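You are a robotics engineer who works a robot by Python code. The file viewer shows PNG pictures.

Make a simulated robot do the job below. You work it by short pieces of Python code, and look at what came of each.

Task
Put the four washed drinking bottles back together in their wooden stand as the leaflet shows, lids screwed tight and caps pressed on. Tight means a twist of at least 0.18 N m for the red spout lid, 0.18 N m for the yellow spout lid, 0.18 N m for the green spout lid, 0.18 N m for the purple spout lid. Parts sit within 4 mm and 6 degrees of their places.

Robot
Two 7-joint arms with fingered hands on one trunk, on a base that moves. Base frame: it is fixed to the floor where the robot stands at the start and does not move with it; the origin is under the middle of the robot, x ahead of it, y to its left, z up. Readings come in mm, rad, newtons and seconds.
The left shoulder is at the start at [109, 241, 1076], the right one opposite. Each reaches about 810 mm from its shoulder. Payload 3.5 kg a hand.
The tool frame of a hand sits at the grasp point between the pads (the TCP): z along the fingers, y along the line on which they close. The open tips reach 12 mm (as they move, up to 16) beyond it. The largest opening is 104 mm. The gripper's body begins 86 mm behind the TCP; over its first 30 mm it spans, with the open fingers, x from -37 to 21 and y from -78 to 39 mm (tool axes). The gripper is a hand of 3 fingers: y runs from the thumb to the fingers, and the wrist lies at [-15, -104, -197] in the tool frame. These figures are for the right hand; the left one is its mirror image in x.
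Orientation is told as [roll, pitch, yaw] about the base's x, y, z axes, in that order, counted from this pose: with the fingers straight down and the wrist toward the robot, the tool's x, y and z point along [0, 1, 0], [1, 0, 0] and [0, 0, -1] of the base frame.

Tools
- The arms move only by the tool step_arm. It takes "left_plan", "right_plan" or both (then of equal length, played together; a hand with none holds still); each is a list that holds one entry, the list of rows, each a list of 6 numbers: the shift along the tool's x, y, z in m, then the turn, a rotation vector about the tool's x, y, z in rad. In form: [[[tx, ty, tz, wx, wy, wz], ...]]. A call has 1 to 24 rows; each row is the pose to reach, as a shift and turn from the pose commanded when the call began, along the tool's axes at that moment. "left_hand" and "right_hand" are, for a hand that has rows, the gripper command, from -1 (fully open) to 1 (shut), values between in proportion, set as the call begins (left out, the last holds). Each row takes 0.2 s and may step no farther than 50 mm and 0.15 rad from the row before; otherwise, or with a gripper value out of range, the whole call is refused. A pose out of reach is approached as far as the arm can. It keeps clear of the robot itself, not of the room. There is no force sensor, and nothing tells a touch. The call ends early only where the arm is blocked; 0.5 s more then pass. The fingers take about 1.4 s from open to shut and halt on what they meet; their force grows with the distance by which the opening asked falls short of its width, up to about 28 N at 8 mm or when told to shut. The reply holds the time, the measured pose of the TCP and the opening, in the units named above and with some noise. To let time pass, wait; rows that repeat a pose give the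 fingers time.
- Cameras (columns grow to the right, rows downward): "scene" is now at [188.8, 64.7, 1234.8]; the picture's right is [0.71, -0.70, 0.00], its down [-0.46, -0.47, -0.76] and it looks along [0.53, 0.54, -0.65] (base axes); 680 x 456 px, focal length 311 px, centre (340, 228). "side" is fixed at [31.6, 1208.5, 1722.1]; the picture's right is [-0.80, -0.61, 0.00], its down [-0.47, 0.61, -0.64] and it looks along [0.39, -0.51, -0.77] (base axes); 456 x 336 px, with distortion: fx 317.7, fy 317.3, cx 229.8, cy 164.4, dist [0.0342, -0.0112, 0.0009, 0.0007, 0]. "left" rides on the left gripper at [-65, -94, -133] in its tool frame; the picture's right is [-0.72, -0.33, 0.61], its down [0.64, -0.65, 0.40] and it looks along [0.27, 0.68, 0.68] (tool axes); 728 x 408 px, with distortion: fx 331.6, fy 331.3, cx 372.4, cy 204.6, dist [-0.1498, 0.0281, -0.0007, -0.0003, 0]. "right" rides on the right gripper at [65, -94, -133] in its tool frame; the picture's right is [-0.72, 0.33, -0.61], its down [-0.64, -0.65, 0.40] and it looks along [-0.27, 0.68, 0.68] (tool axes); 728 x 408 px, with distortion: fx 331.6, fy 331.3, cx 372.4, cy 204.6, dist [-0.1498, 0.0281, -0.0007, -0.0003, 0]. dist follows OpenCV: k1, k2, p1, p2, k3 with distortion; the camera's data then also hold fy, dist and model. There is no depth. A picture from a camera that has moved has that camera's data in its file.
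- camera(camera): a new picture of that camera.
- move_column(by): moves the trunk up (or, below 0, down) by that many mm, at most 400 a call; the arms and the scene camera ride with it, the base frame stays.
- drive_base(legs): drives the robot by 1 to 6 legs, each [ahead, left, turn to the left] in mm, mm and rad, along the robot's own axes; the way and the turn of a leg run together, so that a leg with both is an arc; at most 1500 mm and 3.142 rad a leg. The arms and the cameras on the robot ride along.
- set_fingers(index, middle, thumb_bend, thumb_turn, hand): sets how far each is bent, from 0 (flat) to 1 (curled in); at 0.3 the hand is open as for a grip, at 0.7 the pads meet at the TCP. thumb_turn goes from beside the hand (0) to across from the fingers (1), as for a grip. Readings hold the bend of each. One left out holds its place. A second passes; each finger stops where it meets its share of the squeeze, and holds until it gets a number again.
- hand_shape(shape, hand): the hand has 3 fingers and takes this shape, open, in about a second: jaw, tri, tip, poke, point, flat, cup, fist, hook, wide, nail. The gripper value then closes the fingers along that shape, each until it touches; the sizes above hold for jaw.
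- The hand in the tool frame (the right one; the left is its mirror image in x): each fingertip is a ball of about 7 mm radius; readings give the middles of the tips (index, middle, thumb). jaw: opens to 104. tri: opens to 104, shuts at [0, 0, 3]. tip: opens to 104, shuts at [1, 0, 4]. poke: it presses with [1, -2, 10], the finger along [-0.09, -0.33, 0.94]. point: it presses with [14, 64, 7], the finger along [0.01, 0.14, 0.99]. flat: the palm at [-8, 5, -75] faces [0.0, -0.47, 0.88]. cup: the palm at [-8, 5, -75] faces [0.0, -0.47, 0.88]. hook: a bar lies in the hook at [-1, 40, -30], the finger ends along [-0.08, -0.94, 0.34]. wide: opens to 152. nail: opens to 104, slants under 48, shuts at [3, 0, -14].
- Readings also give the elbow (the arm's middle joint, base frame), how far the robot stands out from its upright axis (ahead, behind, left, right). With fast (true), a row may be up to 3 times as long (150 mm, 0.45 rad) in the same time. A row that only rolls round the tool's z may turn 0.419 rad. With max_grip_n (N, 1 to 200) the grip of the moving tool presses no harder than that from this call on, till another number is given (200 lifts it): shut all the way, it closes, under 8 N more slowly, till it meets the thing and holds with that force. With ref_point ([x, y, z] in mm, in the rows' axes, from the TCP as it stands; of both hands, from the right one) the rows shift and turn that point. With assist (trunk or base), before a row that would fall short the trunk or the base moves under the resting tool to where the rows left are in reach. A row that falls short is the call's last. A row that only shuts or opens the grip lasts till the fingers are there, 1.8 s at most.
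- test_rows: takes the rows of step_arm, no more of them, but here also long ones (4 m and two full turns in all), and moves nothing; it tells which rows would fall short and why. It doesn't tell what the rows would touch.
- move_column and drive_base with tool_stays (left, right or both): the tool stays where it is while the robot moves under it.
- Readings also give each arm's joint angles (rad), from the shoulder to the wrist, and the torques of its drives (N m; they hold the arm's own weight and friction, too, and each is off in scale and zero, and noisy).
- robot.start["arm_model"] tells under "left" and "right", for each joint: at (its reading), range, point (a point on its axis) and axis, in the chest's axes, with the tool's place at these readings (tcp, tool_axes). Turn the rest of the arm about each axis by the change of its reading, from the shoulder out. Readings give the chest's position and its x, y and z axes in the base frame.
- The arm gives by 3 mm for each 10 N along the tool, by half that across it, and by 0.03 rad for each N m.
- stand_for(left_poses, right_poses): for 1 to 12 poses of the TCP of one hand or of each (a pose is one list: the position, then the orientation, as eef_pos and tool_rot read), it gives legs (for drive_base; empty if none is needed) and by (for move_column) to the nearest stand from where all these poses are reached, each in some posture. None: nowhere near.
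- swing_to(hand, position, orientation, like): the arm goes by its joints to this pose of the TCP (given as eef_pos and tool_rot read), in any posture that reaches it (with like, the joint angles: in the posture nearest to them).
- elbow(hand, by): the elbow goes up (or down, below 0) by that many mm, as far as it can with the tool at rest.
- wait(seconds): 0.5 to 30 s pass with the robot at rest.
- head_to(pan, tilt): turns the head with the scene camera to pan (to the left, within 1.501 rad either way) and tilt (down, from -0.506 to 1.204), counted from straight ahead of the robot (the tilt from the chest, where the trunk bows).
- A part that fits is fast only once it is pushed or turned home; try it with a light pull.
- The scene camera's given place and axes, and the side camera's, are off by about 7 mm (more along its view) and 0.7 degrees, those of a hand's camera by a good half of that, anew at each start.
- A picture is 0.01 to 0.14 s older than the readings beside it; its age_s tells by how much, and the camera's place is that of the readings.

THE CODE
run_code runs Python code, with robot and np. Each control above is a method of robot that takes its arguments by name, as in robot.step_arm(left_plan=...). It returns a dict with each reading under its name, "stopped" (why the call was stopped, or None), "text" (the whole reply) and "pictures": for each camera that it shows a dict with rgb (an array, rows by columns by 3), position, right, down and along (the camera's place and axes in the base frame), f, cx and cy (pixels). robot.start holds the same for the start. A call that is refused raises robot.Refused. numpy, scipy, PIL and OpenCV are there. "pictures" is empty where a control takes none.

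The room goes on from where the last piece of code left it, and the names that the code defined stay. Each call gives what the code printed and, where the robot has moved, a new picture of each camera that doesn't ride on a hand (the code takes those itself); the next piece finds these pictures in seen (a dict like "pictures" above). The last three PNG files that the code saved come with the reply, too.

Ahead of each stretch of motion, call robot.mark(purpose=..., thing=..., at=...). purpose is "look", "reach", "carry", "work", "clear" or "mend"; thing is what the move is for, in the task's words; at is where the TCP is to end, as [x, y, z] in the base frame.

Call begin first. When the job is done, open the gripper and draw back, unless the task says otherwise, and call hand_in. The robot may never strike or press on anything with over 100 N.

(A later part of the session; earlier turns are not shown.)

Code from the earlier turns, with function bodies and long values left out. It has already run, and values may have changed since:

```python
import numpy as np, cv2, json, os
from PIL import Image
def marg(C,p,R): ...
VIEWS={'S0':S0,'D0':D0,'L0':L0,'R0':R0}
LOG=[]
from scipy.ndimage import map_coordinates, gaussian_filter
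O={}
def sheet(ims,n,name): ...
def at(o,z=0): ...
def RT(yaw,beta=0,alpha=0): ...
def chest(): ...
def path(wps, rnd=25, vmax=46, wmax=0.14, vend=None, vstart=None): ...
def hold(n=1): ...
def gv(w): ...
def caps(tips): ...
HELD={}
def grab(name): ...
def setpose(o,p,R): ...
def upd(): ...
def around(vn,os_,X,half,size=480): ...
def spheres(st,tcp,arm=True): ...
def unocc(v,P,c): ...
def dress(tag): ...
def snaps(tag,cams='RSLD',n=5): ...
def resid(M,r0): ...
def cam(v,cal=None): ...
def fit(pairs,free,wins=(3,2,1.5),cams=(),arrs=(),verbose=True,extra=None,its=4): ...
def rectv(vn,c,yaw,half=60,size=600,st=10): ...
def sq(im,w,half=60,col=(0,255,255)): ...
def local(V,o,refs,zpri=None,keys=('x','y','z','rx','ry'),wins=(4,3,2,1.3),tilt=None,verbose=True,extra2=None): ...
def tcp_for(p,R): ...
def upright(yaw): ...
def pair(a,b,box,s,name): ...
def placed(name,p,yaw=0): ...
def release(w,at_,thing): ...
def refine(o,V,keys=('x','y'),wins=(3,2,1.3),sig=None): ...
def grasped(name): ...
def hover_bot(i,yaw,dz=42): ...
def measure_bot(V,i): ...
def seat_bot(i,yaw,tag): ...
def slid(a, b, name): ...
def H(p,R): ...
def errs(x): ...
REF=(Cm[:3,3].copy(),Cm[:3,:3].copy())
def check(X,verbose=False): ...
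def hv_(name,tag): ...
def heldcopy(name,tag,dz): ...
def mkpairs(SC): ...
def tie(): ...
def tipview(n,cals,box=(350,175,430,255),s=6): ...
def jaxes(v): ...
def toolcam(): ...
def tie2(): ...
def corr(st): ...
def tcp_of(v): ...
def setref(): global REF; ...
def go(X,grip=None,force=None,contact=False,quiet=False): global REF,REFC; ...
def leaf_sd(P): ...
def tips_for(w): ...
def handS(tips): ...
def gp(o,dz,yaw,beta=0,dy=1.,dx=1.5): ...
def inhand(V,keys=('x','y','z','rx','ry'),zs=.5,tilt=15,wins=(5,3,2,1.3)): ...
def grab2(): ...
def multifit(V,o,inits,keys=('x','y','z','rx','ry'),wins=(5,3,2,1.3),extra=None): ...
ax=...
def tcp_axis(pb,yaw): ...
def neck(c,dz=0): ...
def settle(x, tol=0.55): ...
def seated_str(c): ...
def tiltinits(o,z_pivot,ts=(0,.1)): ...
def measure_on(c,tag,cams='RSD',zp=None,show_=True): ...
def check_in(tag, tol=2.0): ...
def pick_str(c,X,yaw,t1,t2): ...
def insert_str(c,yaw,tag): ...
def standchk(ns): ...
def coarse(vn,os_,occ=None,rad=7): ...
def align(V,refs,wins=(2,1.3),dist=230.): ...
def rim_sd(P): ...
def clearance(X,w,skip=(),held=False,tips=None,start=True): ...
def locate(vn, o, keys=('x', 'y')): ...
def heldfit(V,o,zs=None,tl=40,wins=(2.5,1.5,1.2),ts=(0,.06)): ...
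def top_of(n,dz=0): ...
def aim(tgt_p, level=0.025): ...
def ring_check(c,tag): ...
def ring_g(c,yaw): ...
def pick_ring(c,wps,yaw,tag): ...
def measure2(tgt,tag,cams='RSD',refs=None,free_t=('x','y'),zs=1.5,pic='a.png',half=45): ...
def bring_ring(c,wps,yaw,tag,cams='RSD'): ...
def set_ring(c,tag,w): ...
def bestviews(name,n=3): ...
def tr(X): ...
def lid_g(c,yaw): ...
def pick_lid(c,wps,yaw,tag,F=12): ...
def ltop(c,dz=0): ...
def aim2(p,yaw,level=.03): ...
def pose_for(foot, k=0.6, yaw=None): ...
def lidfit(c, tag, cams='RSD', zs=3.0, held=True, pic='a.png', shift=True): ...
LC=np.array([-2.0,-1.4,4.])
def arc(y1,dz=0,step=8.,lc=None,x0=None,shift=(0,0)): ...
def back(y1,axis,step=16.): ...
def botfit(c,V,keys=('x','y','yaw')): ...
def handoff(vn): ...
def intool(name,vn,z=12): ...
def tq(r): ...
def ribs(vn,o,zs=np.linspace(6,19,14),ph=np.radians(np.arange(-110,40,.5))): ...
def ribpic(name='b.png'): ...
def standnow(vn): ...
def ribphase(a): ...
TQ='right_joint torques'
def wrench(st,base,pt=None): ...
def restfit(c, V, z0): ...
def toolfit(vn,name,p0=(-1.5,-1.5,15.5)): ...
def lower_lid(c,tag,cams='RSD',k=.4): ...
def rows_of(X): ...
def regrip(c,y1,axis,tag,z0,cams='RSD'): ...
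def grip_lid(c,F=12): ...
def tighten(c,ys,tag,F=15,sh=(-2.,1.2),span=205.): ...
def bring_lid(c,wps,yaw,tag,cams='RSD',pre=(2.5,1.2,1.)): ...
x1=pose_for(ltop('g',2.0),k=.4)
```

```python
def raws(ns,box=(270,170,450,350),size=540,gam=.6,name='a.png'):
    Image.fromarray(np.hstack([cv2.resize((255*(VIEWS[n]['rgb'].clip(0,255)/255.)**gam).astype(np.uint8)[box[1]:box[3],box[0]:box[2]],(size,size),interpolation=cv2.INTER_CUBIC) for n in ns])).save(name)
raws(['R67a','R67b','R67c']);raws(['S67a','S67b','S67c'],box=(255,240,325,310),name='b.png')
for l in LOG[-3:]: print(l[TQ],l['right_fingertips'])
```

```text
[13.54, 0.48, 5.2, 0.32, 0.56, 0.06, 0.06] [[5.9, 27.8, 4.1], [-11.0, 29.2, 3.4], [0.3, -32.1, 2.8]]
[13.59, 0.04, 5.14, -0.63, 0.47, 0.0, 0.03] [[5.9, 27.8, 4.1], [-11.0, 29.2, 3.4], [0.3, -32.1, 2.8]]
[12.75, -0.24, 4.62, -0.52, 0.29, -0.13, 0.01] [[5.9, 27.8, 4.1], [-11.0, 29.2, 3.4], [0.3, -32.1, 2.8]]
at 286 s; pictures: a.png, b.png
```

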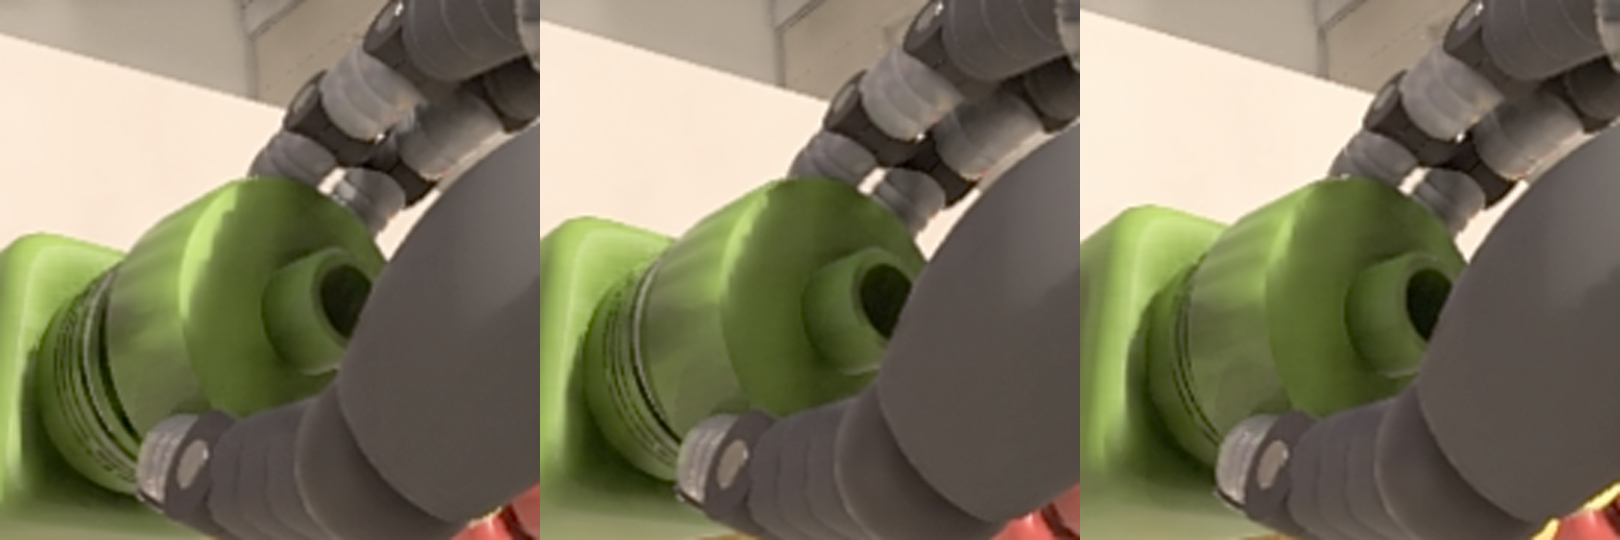

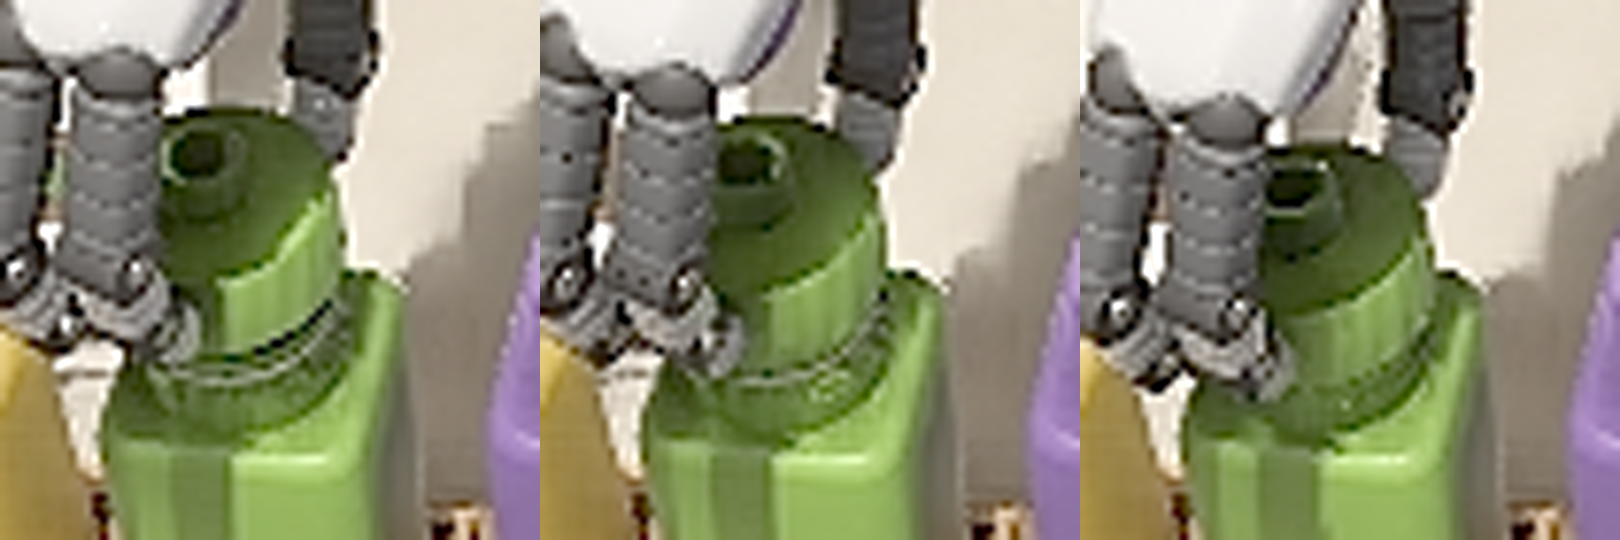

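```python
def prof(n,p0,p1,N=80):
    t=np.linspace(0,1,N)[:,None];P=np.array(p0)*(1-t)+np.array(p1)*t;g=VIEWS[n]['rgb'].astype(float).sum(-1)
    return np.mean([map_coordinates(g,[P[:,1]+d[1],P[:,0]+d[0]],order=3) for d in([0,0],[0,1],[0,-1])],0)
import matplotlib
matplotlib.use('Agg')
import matplotlib.pyplot as plt
fig,ax=plt.subplots(2,2,figsize=(14,9))
for n in('R67a','R67b','R67c'):
    for a,(p0,p1) in zip(ax.ravel(),[((295,270),(395,270)),((355,222),(355,242)),((300,290),(350,290)),((385,248),(385,290))]):
        k=0 if p0[0]!=p1[0] else 1;a.plot(np.linspace(p0[k],p1[k],200),prof(n,p0,p1,200),label=n);a.grid(True)
ax[0,0].legend();plt.tight_layout();plt.savefig('a.png',dpi=90)
```

```text
Traceback (most recent call last):
  File "code133", line 4, in <module>
    import matplotlib
ModuleNotFoundError: No module named 'matplotlib'
at 286 s; pictures: none, as the robot has not moved
```

```python
def pshift(a,b,c,hw=7):
    f=lambda n:gaussian_filter(np.log(VIEWS[n]['rgb'].astype(float).sum(-1)+30),.6)
    A,B=f(a),f(b);yy,xx=np.mgrid[-hw:hw+1,-hw:hw+1];pa=map_coordinates(A,[c[1]+yy,c[0]+xx],order=3);pa=(pa-pa.mean())/pa.std();best=(-9,)
    for dx in np.arange(-4,4.1,.2):
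        for dy in np.arange(-4,4.1,.2):
            pb=map_coordinates(B,[c[1]+yy+dy,c[0]+xx+dx],order=1);s=(pa*(pb-pb.mean())/pb.std()).mean()-.002*(dx*dx+dy*dy)
            if s>best[0]: best=(round(s,2),round(dx,1),round(dy,1))
    return best
for nm,c in dict(hole=(378,268),spoutbase=(359,272),topleft=(332,268),topfar=(356,230),topright=(388,243),side=(326,241),thumb=(322,322),finger=(375,202)).items(): print(nm,pshift('R67a','R67b',c),pshift('R67b','R67c',c))
```

```text
hole (np.float64(1.0), np.float64(-0.2), np.float64(-0.4)) (np.float64(0.97), np.float64(1.6), np.float64(0.4))
spoutbase (np.float64(0.96), np.float64(-0.4), np.float64(1.2)) (np.float64(0.97), np.float64(1.4), np.float64(-0.2))
topleft (np.float64(0.92), np.float64(-1.6), np.float64(-2.2)) (np.float64(0.95), np.float64(0.4), np.float64(-0.4))
topfar (np.float64(0.96), np.float64(0.2), np.float64(-0.4)) (np.float64(0.99), np.float64(-0.4), np.float64(0.4))
topright (np.float64(0.96), np.float64(-0.4), np.float64(-0.2)) (np.float64(0.94), np.float64(0.0), np.float64(-0.2))
side (np.float64(1.0), np.float64(-0.8), np.float64(0.4)) (np.float64(0.99), np.float64(0.0), np.float64(-0.4))
thumb (np.float64(0.98), np.float64(0.0), np.float64(0.2)) (np.float64(0.95), np.float64(0.4), np.float64(-0.4))
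finger (np.float64(1.0), np.float64(0.0), np.float64(-0.2)) (np.float64(0.99), np.float64(0.2), np.float64(0.2))
at 286 s; pictures: none, as the robot has not moved
```

```python
x1=hold()[0]+[.2,-1.1,0,0,0,0]
r=go([x1-[0,0,z,0,0,0] for z in(.3,2.5,5.)],contact=True);V=snaps('67d','RSD');print(r[TQ])
for nm,c in dict(hole=(378,268),spoutbase=(359,272),topfar=(356,230),topright=(388,243)).items(): print(nm,pshift('R67b','R67d',c))
raws(['R67b','R67c','R67d']);raws(['S67b','S67c','S67d'],box=(255,240,325,310),name='b.png')
```

```text
t 287.0 tcp [ 424.42  742.26 1001.71] [164.95  -1.07  -0.44] err [-0.38  0.31  0.35] [-3.  3. -2.] w 45.6 elbow [482.0, 450.4, 1240.1]
[13.81, 0.37, 4.85, 0.19, 0.48, 0.06, 0.07]
hole (np.float64(0.97), np.float64(1.8), np.float64(1.0))
spoutbase (np.float64(0.98), np.float64(1.2), np.float64(0.8))
topfar (np.float64(0.99), np.float64(0.0), np.float64(0.4))
topright (np.float64(0.96), np.float64(-0.2), np.float64(0.0))
at 287 s; pictures: scene, side, a.png, b.png
```

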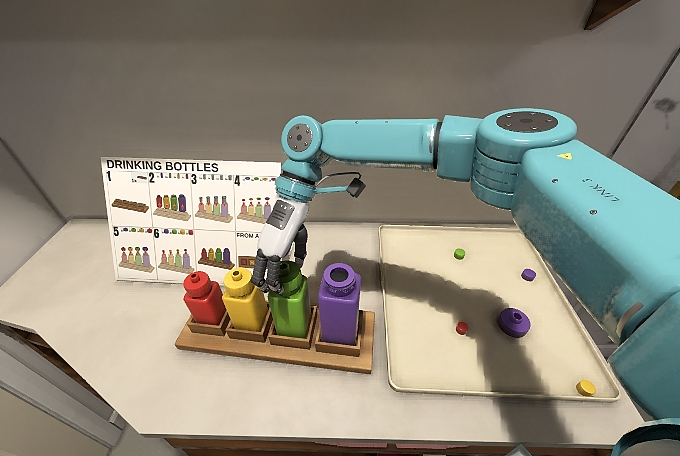

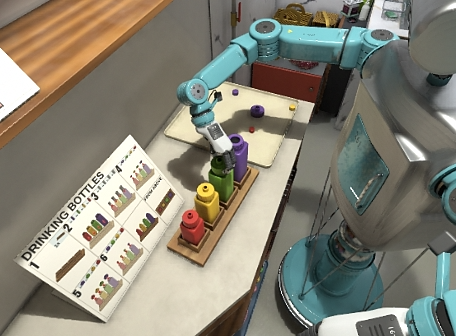

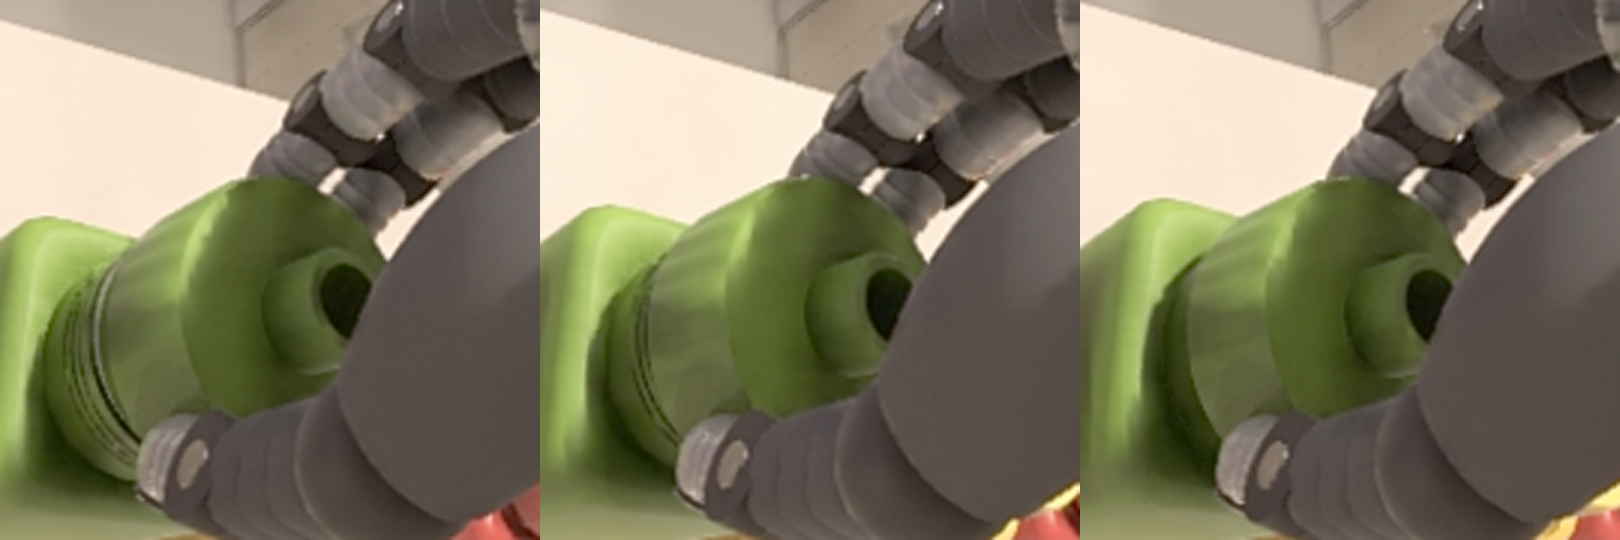

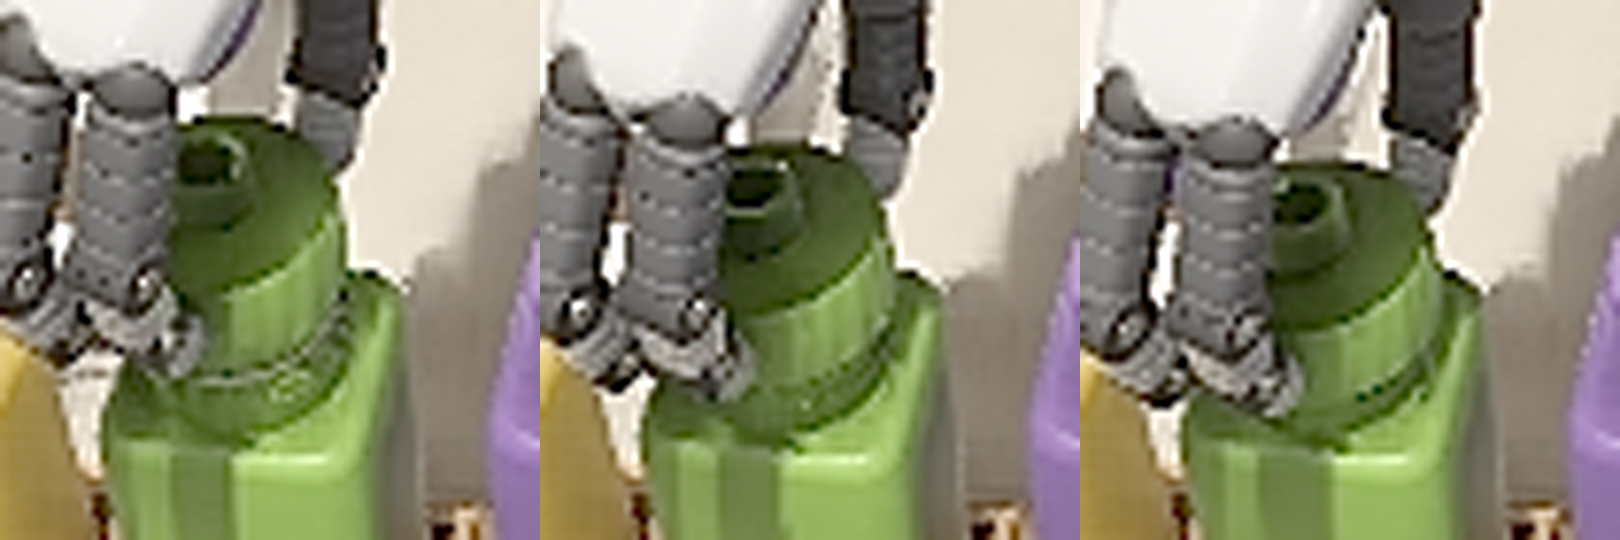

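```python
x0=hold()[0];x1=x0.copy();x1[2]=996.2;x1[4]-=1.2;x1[1]-=.2
r=go([x0+t*(x1-x0) for t in(.45,.8,1)],contact=True);V=lidfit('g','67e');print('below ring top',at(O['glid'])[2]-top_of('gring')[2])
xs=hold()[0];A0=xs[:3]+RT(*xs[3:])@LC
X=arc(-35,-2.6,step=8.56,shift=(-2,1.5));print(tr(X));clearance(X,48,skip=('glid','gring','gstr','gbot'))
```

```text
t 288.1 tcp [425.37 741.55 998.39] [165.    -2.3   -0.56] err [ 0.56 -0.19  2.18] [-2.  5. -1.] w 45.6 elbow [486.9, 447.6, 1240.4]
{'R67e': (286, 0.28), 'S67e': (819, 0.21), 'D67e': (678, 0.23)}
{'R67e': [0.2, -1.6, 0.9, 0.6, -5.5, -0.2]}
[(155, 223), (141, 215), (159, 230), (157, 229), (147, 219)] {'R67e': (43, 0.28), 'S67e': (90, 0.18), 'D67e': (97, 0.24)}
{'k': 'lid', 'x': 425.9, 'y': 743.6, 'h': 23.0, 'H': 35.0, 'R': 26.2, 'sR': 9.3, 'sr': 6.5, 'z': 980.5, 'rx': -40.0, 'ry': -3.1, 'yaw': 60.1}
slip [ 0.56  0.13 -1.49] LID off neck [ 0.25 -1.28 -7.33] top [ 0.25 -1.28 15.67] tilt -40 -3 torques [11.89, 0.71, 4.54, 0.34, 0.15, 0.26, 0.03] tips [[5.9, 28.8, 3.8], [-11.0, 29.2, 3.4], [1.4, -32.1, 2.9]]
below ring top -15.044068680250803
every row is in reach
right fingertips at the last pose, as now bent (base frame): [[456.0, 733.0, 990.0], [447.0, 719.0, 990.0], [403.0, 764.0, 990.0]]
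clear [('pring', 15.0), ('pstr', 15.7), ('pbot', 16.8)]
at 288 s; pictures: scene, side, a.png
```

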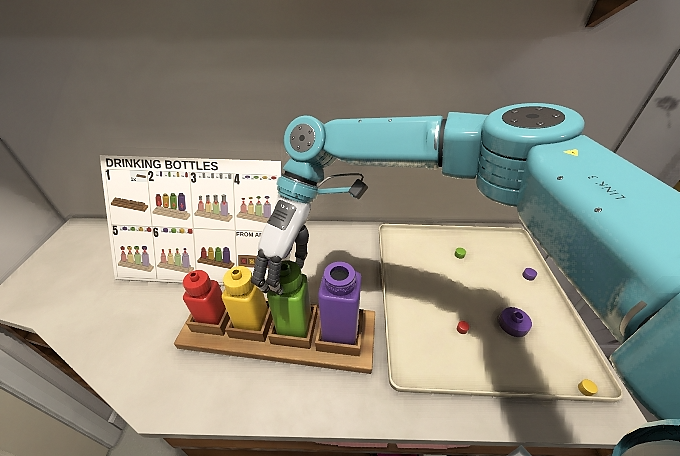

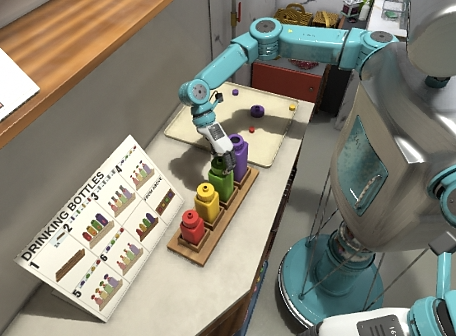

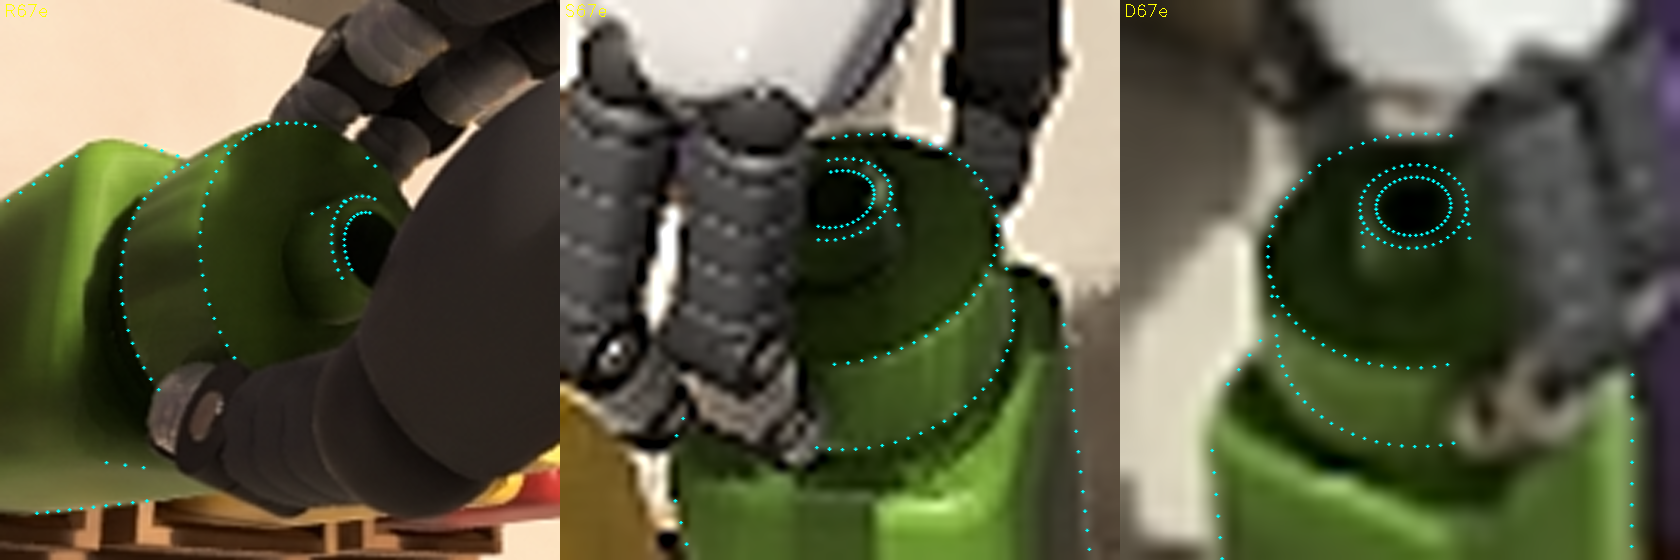

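```python
X=arc(-35,-2.2,step=8.56,shift=(-2,2.));check(X)
robot.mark(purpose='work',thing='green spout lid',at=X[-1][:3].round().tolist())
r=go(X,contact=True);print(tq(r),r['right_joint angles']);V=snaps('68a','RSD');print(standnow(V[1]));sheet([around(n,[O['gbot']],neck('g',-10),60,500) for n in V],3,'b.png')
assert r[TQ][6]<.22 and r['right_fingertips'][2][0]>-2
rel=regrip('g',167,A0+[-.4,.8,-1.6],'68b',-9.1)
```

```text
24 rows; least margin 0.37 ok
t 293.3 tcp [427.17 745.18 995.16] [-34.86  -2.35   0.  ] err [ 0.49 -0.83  2.07] [7. 1. 1.] w 45.0 elbow [433.7, 545.5, 1266.8]
j7 -0.02 j6 -0.44 j5 0.36 tips [[6.6, 28.6, 4.0], [-11.0, 29.2, 3.4], [1.4, -32.1, 2.9]] [1.73, 0.157, -1.862, 1.473, 1.388, -1.888, 2.621]
[418.8  779.92   9.72]
14 rows; least margin 0.36 ok
clear [('gbot', 5.5), ('pring', 12.9), ('pstr', 13.6)]
t 294.5 tcp [428.01 746.04 993.89] [-34.94  -2.64  -0.35] err [1.32 0.04 0.8 ] [-1. -1. -1.] w 64.5 elbow [432.9, 548.8, 1263.1]
j7 0.12 j6 -0.55 j5 -0.29 tips [[5.6, 39.2, 4.3], [-10.5, 39.1, 4.0], [0.6, -39.4, 3.0]]
t 297.8 tcp [425.11 742.19 995.19] [167.07   0.14  -0.16] err [ 0.27 -0.95 -0.36] [-4.  5.  3.] w 64.9 elbow [480.6, 462.3, 1241.3]
j7 0.10 j6 -0.02 j5 0.45 tips [[5.6, 39.2, 4.3], [-10.5, 39.1, 4.0], [-0.8, -39.3, 2.6]]
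{'R68b': (320, 0.27), 'S68b': (803, 0.21), 'D68b': (687, 0.24)}
{'R68b': [0.8, -1.6, -0.0, 2.0, -4.4, -1.4]}
[(184, 255), (187, 252), (184, 252), (176, 243), (185, 257)] {'R68b': (63, 0.18), 'S68b': (91, 0.17), 'D68b': (98, 0.21)}
{'k': 'lid', 'x': 424.4, 'y': 743.2, 'h': 23.0, 'H': 35.0, 'R': 26.2, 'sR': 9.3, 'sr': 6.5, 'z': 978.8, 'rx': -23.3, 'ry': 8.7, 'yaw': -0.0}
slip [-1.26 -1.69 -0.01] LID off neck [-1.26 -1.69 -9.11] top [-1.26 -1.69 13.89] tilt -23 9 torques [13.74, -0.05, 4.93, 0.44, 0.45, -0.02, 0.1] tips [[5.6, 39.2, 4.3], [-10.5, 39.1, 4.0], [-0.8, -39.3, 2.6]]
bottle {'x': 423.77, 'y': 744.75, 'yaw': 3.24} moved {'x': -1.93, 'y': -0.15, 'yaw': -5.91}
stand [418.78 779.81   9.72]
lid mid in tool [-2.09 -0.48  5.23]
at 298 s; pictures: scene, side, b.png, a.png
```

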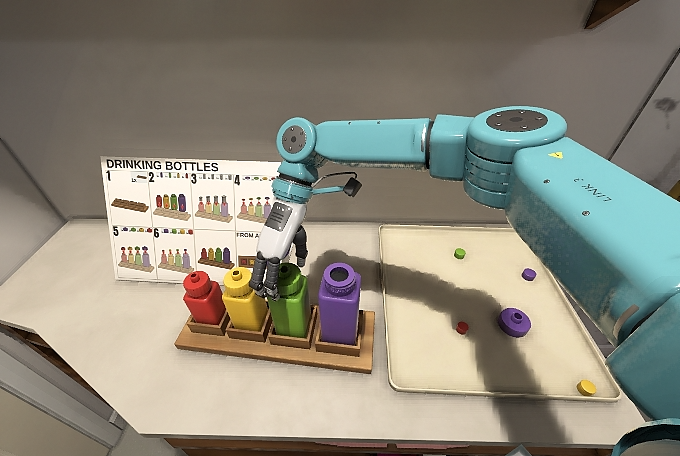

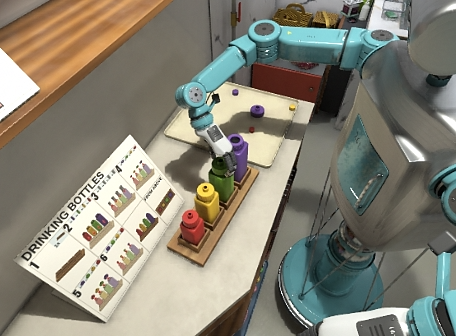

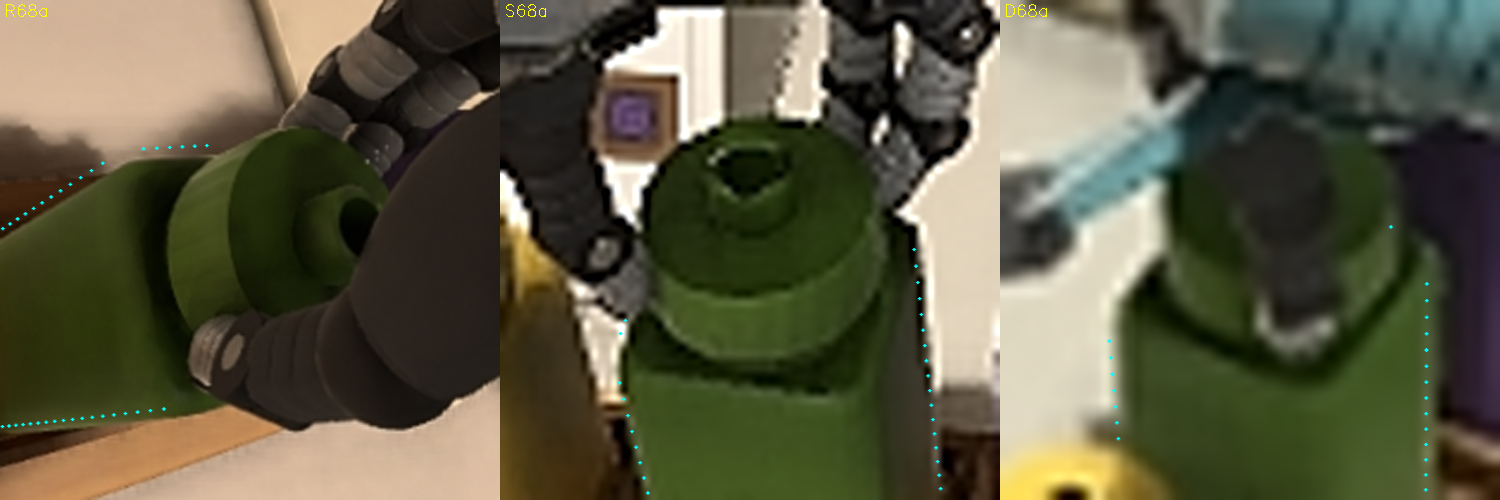

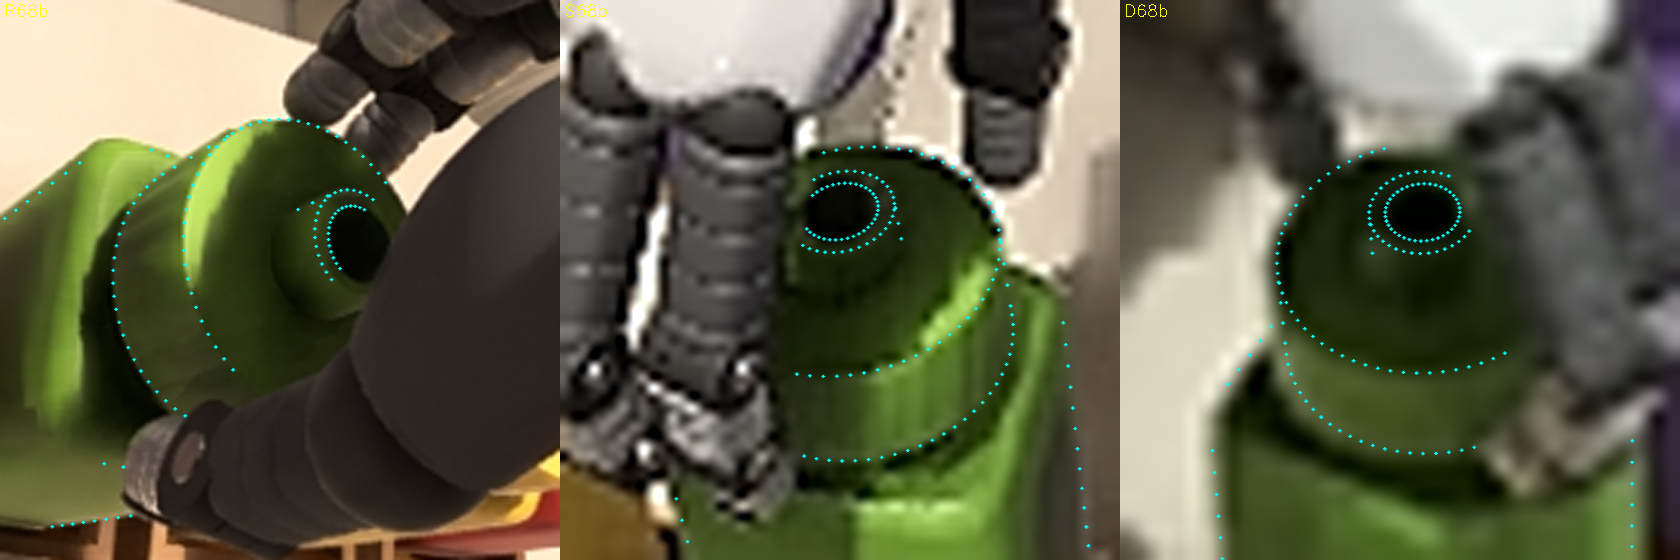

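```python
X=arc(-35,-2.4,step=8.56,shift=(-1.6,2.2));check(X);assert clearance(X,48,skip=('glid','gring','gstr','gbot'))>4
grip_lid('g');r=go(X,contact=True);print(tq(r),r['right_joint angles']);V=snaps('68c','RS');print(standnow(V[1]));sheet([around(n,[O['gbot']],neck('g',-10),60,500) for n in V],2,'b.png')
assert r[TQ][6]<.22 and r['right_fingertips'][2][0]>-2
rel=regrip('g',167,A0+[-.6,.8,-3.3],'68d',-10.8)
```

```text
24 rows; least margin 0.32 ok
clear [('pring', 16.7), ('pstr', 17.4), ('ylid', 18.1)]
t 299.3 tcp [425.5  742.79 996.84] [166.96   0.03   0.01] err [ 0.67 -0.35  1.29] [-2.  2.  1.] w 46.5 elbow [479.2, 463.5, 1239.9]
j7 0.06 j6 -0.08 j5 0.52 tips [[6.3, 29.5, 4.3], [-10.6, 31.1, 4.5], [0.0, -32.7, 2.9]]
t 304.6 tcp [426.93 746.63 993.17] [-34.83  -0.39  -0.02] err [-0.08 -0.69  0.87] [-3. -0.  1.] w 46.1 elbow [434.5, 545.0, 1266.0]
j7 -0.01 j6 -0.40 j5 0.35 tips [[5.6, 28.9, 4.2], [-10.4, 29.9, 4.7], [0.6, -33.3, 2.9]] [1.714, 0.164, -1.861, 1.501, 1.354, -1.878, 2.658]
[418.85 779.94   9.72]
14 rows; least margin 0.36 ok
clear [('gbot', 5.0), ('ylid', 12.8), ('pring', 14.3)]
t 305.7 tcp [426.38 745.92 991.96] [-34.89  -0.31   0.11] err [-0.62 -1.41 -0.33] [-0.  1.  0.] w 64.2 elbow [431.8, 542.8, 1263.7]
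j7 0.09 j6 -0.53 j5 -0.29 tips [[6.3, 39.7, 4.1], [-10.2, 39.0, 3.8], [1.3, -41.0, 3.1]]
t 309.1 tcp [424.19 742.07 994.28] [166.92   0.06  -0.16] err [-0.46 -1.07  0.45] [-2.  5.  0.] w 64.2 elbow [478.8, 462.0, 1240.8]
j7 0.10 j6 0.00 j5 0.44 tips [[6.3, 39.7, 4.1], [-10.2, 39.0, 3.8], [0.4, -39.7, 3.0]]
{'R68d': (327, 0.29), 'S68d': (805, 0.22), 'D68d': (688, 0.23)}
{'R68d': [1.1, -0.2, 0.2, 0.9, -6.5, -0.5]}
[(170, 263), (170, 261), (169, 264), (169, 250), (169, 264)] {'R68d': (61, 0.22), 'S68d': (103, 0.28), 'D68d': (99, 0.33)}
{'k': 'lid', 'x': 424.9, 'y': 743.1, 'h': 23.0, 'H': 35.0, 'R': 26.2, 'sR': 9.3, 'sr': 6.5, 'z': 977.2, 'rx': -13.6, 'ry': 1.7, 'yaw': 0.0}
slip [-0.84 -1.76  0.09] LID off neck [ -0.84  -1.76 -10.71] top [-0.84 -1.76 12.29] tilt -14 2 torques [13.54, -0.15, 4.55, -0.04, 0.44, 0.0, 0.1] tips [[6.3, 39.7, 4.1], [-10.2, 39.0, 3.8], [0.4, -39.7, 3.0]]
bottle {'x': 423.96, 'y': 744.71, 'yaw': 3.08} moved {'x': -1.74, 'y': -0.19, 'yaw': -6.08}
stand [418.84 779.81   9.71]
lid mid in tool [-1.43 -0.74  5.08]
at 309 s; pictures: scene, side, b.png, a.png
```

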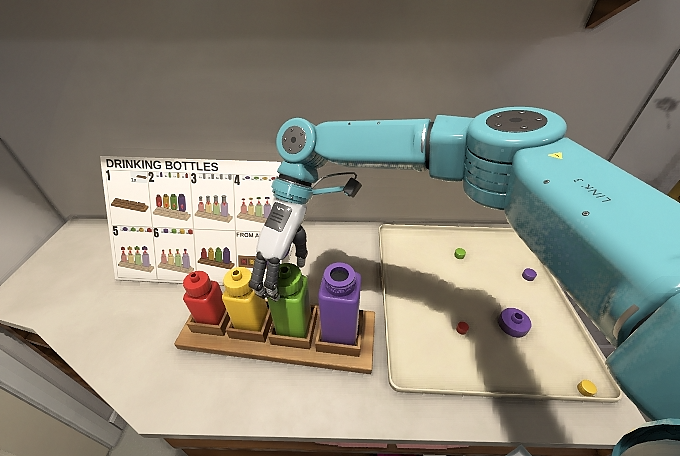

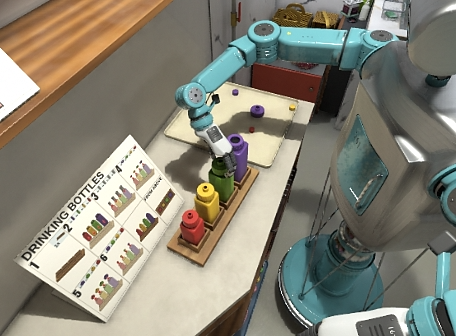

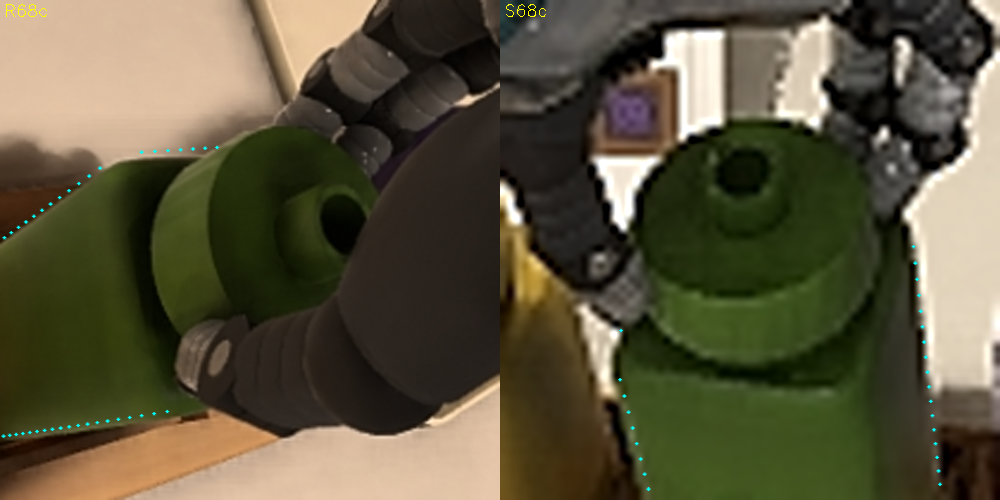

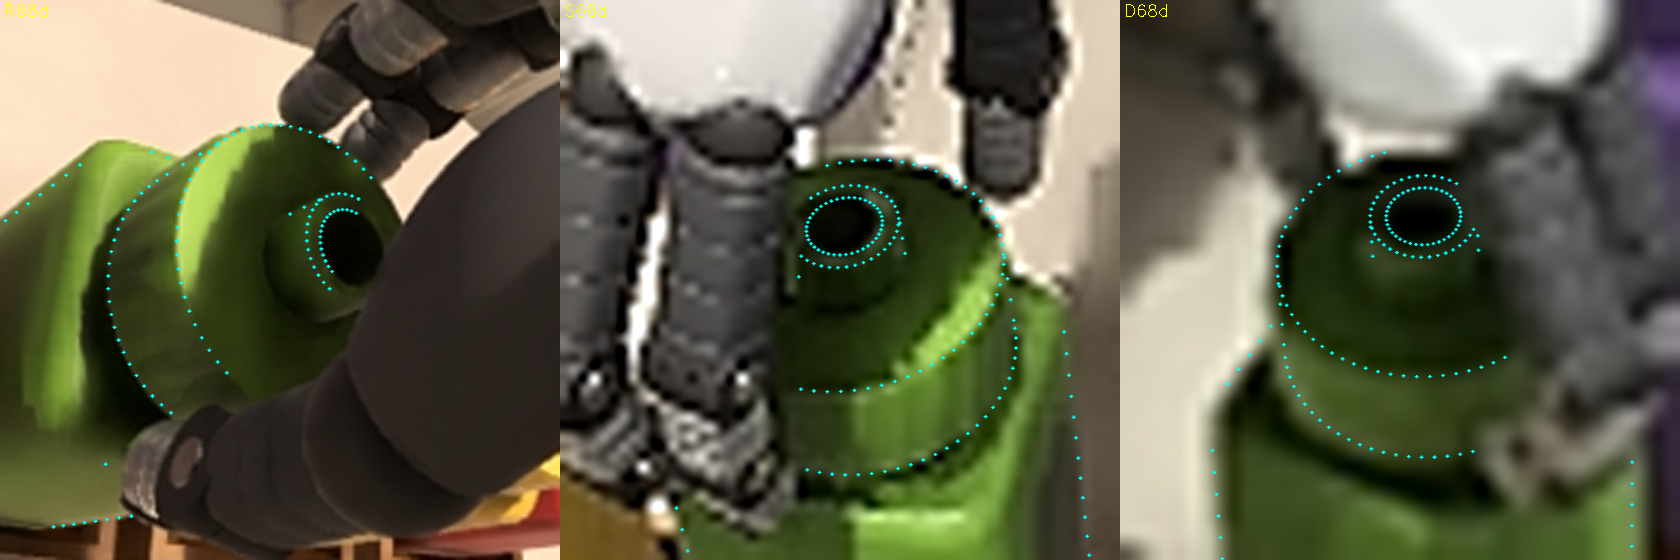

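```python
r=tighten('g',(15,-8,-22,-35),'69',F=16,sh=(-1.6,1.6))
```

```text
t 310.6 tcp [425.8  743.23 993.17] [166.72   0.19   0.06] err [ 1.15  0.08 -0.66] [-5.  1. -3.] w 46.5 elbow [478.8, 462.0, 1240.8]
j7 0.12 j6 -0.14 j5 0.51 tips [[6.6, 30.5, 3.6], [-11.9, 30.2, 4.4], [0.2, -31.8, 2.5]]
18 rows; least margin 0.47 ok
t 314.7 tcp [426.88 748.68 992.51] [15.06 -0.07  0.16] err [1.11 1.01 0.83] [ 3.  1. -1.] w 45.5 elbow [474.6, 483.3, 1274.9]
   turned 152 j7 0.08 j6 -0.56 j5 -0.56 tips [[6.6, 30.5, 3.6], [-10.9, 30.8, 4.1], [-0.8, -32.6, 2.9]] lag -1 stand [ 0.02 -0.04 -0.02]
4 rows; least margin 0.45 ok
t 315.9 tcp [426.17 747.97 991.05] [-7.48  0.01  0.36] err [-0.27  0.6  -0.34] [5. 3. 9.] w 45.4 elbow [458.2, 511.5, 1266.8]
   turned 175 j7 0.35 j6 -0.84 j5 0.07 tips [[6.5, 29.0, 4.4], [-9.9, 30.9, 3.9], [-3.5, -32.6, 3.4]] lag 9 stand [ 0.14 -0.06  0.  ]
at 316 s; pictures: scene, side, b.png
```

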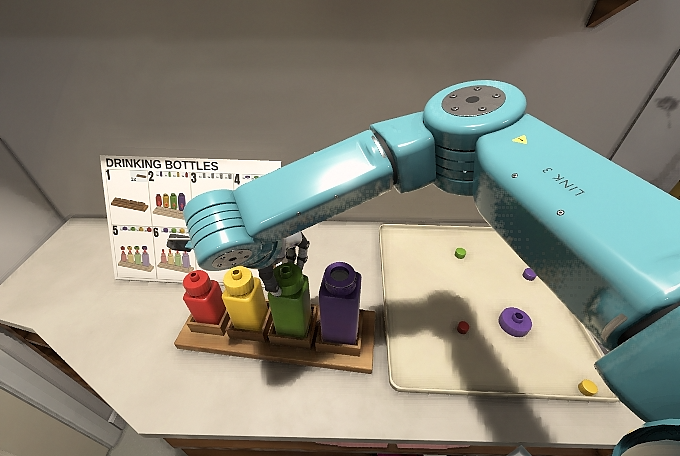

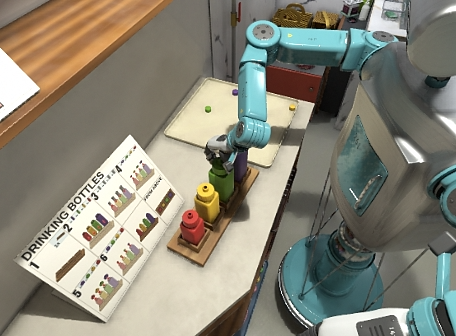

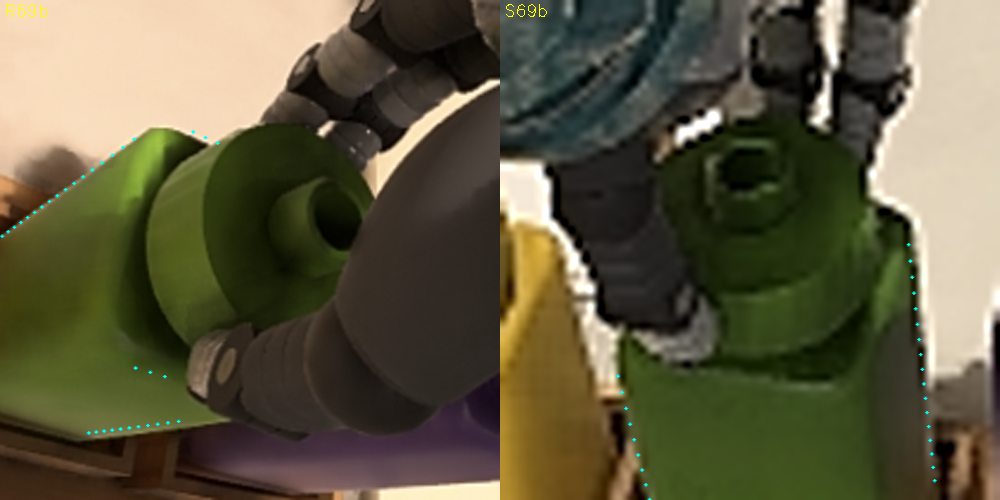

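```python
r=go(arc(-14,0,step=3.1),contact=True);print(tq(r));rl2=r;rl=LOG[-2]
r=release(65,REF[0]+[0,0,50],'green spout lid');print(tq(r))
for l in(rl,rl2): w,s_=wrench(l,np.array(r[TQ]));print('wrench',w.round(2))
placed('glid',neck('g',-12.2));O['glid'].update(x=425.,y=743.6)
for yaw in(60,90,120,150,180,210):
    g=lid_g('p',yaw);print(yaw,round(marg(chest(),g[:3],RT(yaw)),2),end=' ');clearance([g+[0,0,30,0,0,0],g],72.2,start=False,skip=('plid',))
```

```text
t 316.8 tcp [426.49 746.52 991.73] [-13.09  -0.14   0.45] err [-0.14 -0.69  0.36] [ 3.  4. 16.] w 45.3 elbow [452.4, 516.9, 1261.0]
j7 0.46 j6 -0.68 j5 -0.08 tips [[6.5, 29.0, 4.4], [-11.3, 30.3, 4.3], [-3.5, -32.6, 3.4]]
t 317.9 tcp [427.34 748.08 992.29] [-13.92  -0.17   0.31] err [0.72 0.87 0.92] [1. 2. 1.] w 64.6 elbow [452.2, 522.1, 1260.1]
j7 0.07 j6 -0.51 j5 -0.36 tips [[5.7, 38.8, 3.8], [-10.9, 38.8, 4.1], [-1.3, -41.2, 2.8]]
wrench [ 0.35 -1.72 -2.62  0.06 -0.04 -0.39]
wrench [-0.   -0.48 -1.36  0.03 -0.   -0.5 ]
60 0.8 clear [('rcap', 64.5), ('ycap', 82.8), ('rim', 95.7)]
90 0.78 clear [('rcap', 50.4), ('rim', 82.2), ('ycap', 94.7)]
120 0.72 clear [('rcap', 36.2), ('rim', 80.2), ('pcap', 95.1)]
150 0.54 clear [('rcap', 50.4), ('rim', 90.2), ('pcap', 95.1)]
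180 0.4 clear [('rcap', 73.7), ('rim', 90.8), ('ycap', 94.0)]
210 0.56 clear [('rcap', 77.2), ('ycap', 78.9), ('rim', 86.9)]
at 318 s; pictures: scene, side
```

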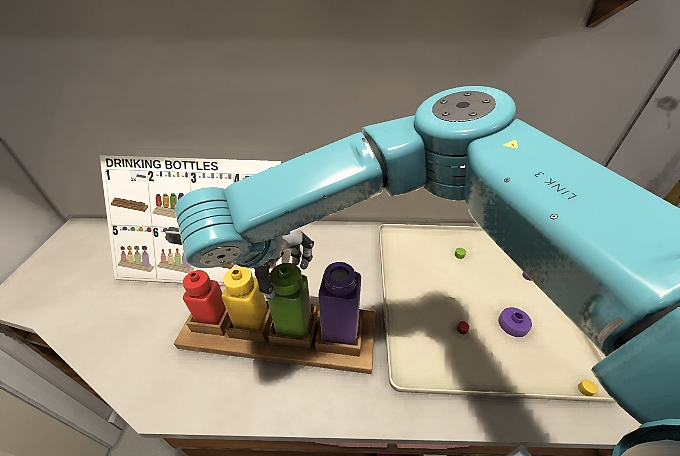

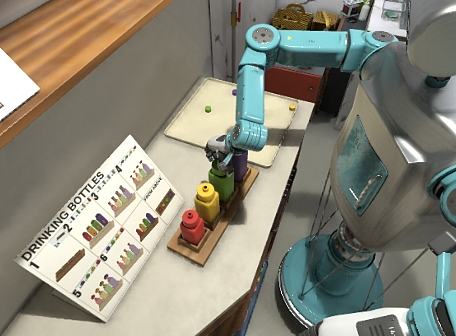

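```python
p=REF[0];g=lid_g('p',105)
W=[[p[0],p[1],p[2]+58,-6,0,0],[500,700,1080,20,0],[560,520,1040,62,0],g+[-2,24,105,-5,0,0]]
X=path(W+[g+[0,0,30,0,0,0]],rnd=14);print(X.round(1)[:4]);assert clearance(X,69,skip=('gring','gstr'))>3
pick_lid('p',W,105,'70')
```

```text
[[ 426.6  747.2 1016.3  -10.6   -0.1    0.1]
 [ 432.3  743.6 1049.6   -4.3   -0.     0. ]
 [ 454.   729.6 1060.8    3.7   -0.     0. ]
 [ 476.6  715.  1070.2   11.7    0.     0. ]]
clear [('glid', 6.0), ('plid', 10.0), ('gbot', 10.1)]
18 rows; least margin 0.31 ok
clear [('plid', 10.5), ('glid', 27.5), ('pring', 36.8)]
clear [('rcap', 40.2), ('rim', 79.6), ('pcap', 95.1)]
t 322.0 tcp [582.08 298.79 852.83] [104.91  -0.33   0.18] err [ 1.55 -1.23 -0.32] [-3.  0.  2.] w 71.3 elbow [417.2, 153.0, 1231.9]
refined {'x': (582.6, 0.3), 'y': (297.5, -0.1)} {'R70a': (87, 0.24)}
   from [581.3 298.8] free z [582.63 297.54 806.34]
t 323.0 tcp [578.31 298.16 820.8 ] [105.03   0.24   0.01] err [-1.41 -0.14 -0.34] [-1.  4.  1.] w 71.3 elbow [432.3, 173.0, 1221.6]
refined {'x': (580.9, 0.1), 'y': (297.8, -0.0)} {'R70b': (57, 0.26)}
   from [582.63 297.55] free z [580.84 298.74 805.1 ]
lid in tool [-2.42 -1.05 14.47]
t 324.5 tcp [578.38 297.7  820.98] [104.99   0.24   0.03] err [-1.33 -0.59 -0.17] [-1.  4.  0.] w 52.5 elbow [432.3, 173.0, 1221.6]
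[[6.4, 33.0, 4.0], [-10.6, 33.7, 3.6], [1.8, -34.1, 3.9]]
t 325.6 tcp [581.34 298.2  852.47] [104.91   0.1    0.07] err [ 1.56 -0.18  1.19] [-2.  1. -2.] w 51.7 elbow [417.1, 150.2, 1228.9]
[[7.3, 33.1, 4.2], [-10.6, 33.7, 3.6], [0.2, -33.8, 3.1]]
[(114, 180), (119, 185), (101, 174), (114, 185), (103, 171)] {'R70c': (66, 0.16), 'S70c': (78, 0.44), 'D70c': (41, 0.16)}
{'k': 'lid', 'x': 584.0, 'y': 298.7, 'h': 23.0, 'H': 35.0, 'R': 28.6, 'sR': 10.3, 'sr': 7.5, 'z': 835.2, 'rx': 7.6, 'ry': 20.9, 'yaw': -0.1}
[-2.75 -0.18 17.24] [-0.02 -0.01 -1.  ]
at 326 s; pictures: scene, side, b.png
```

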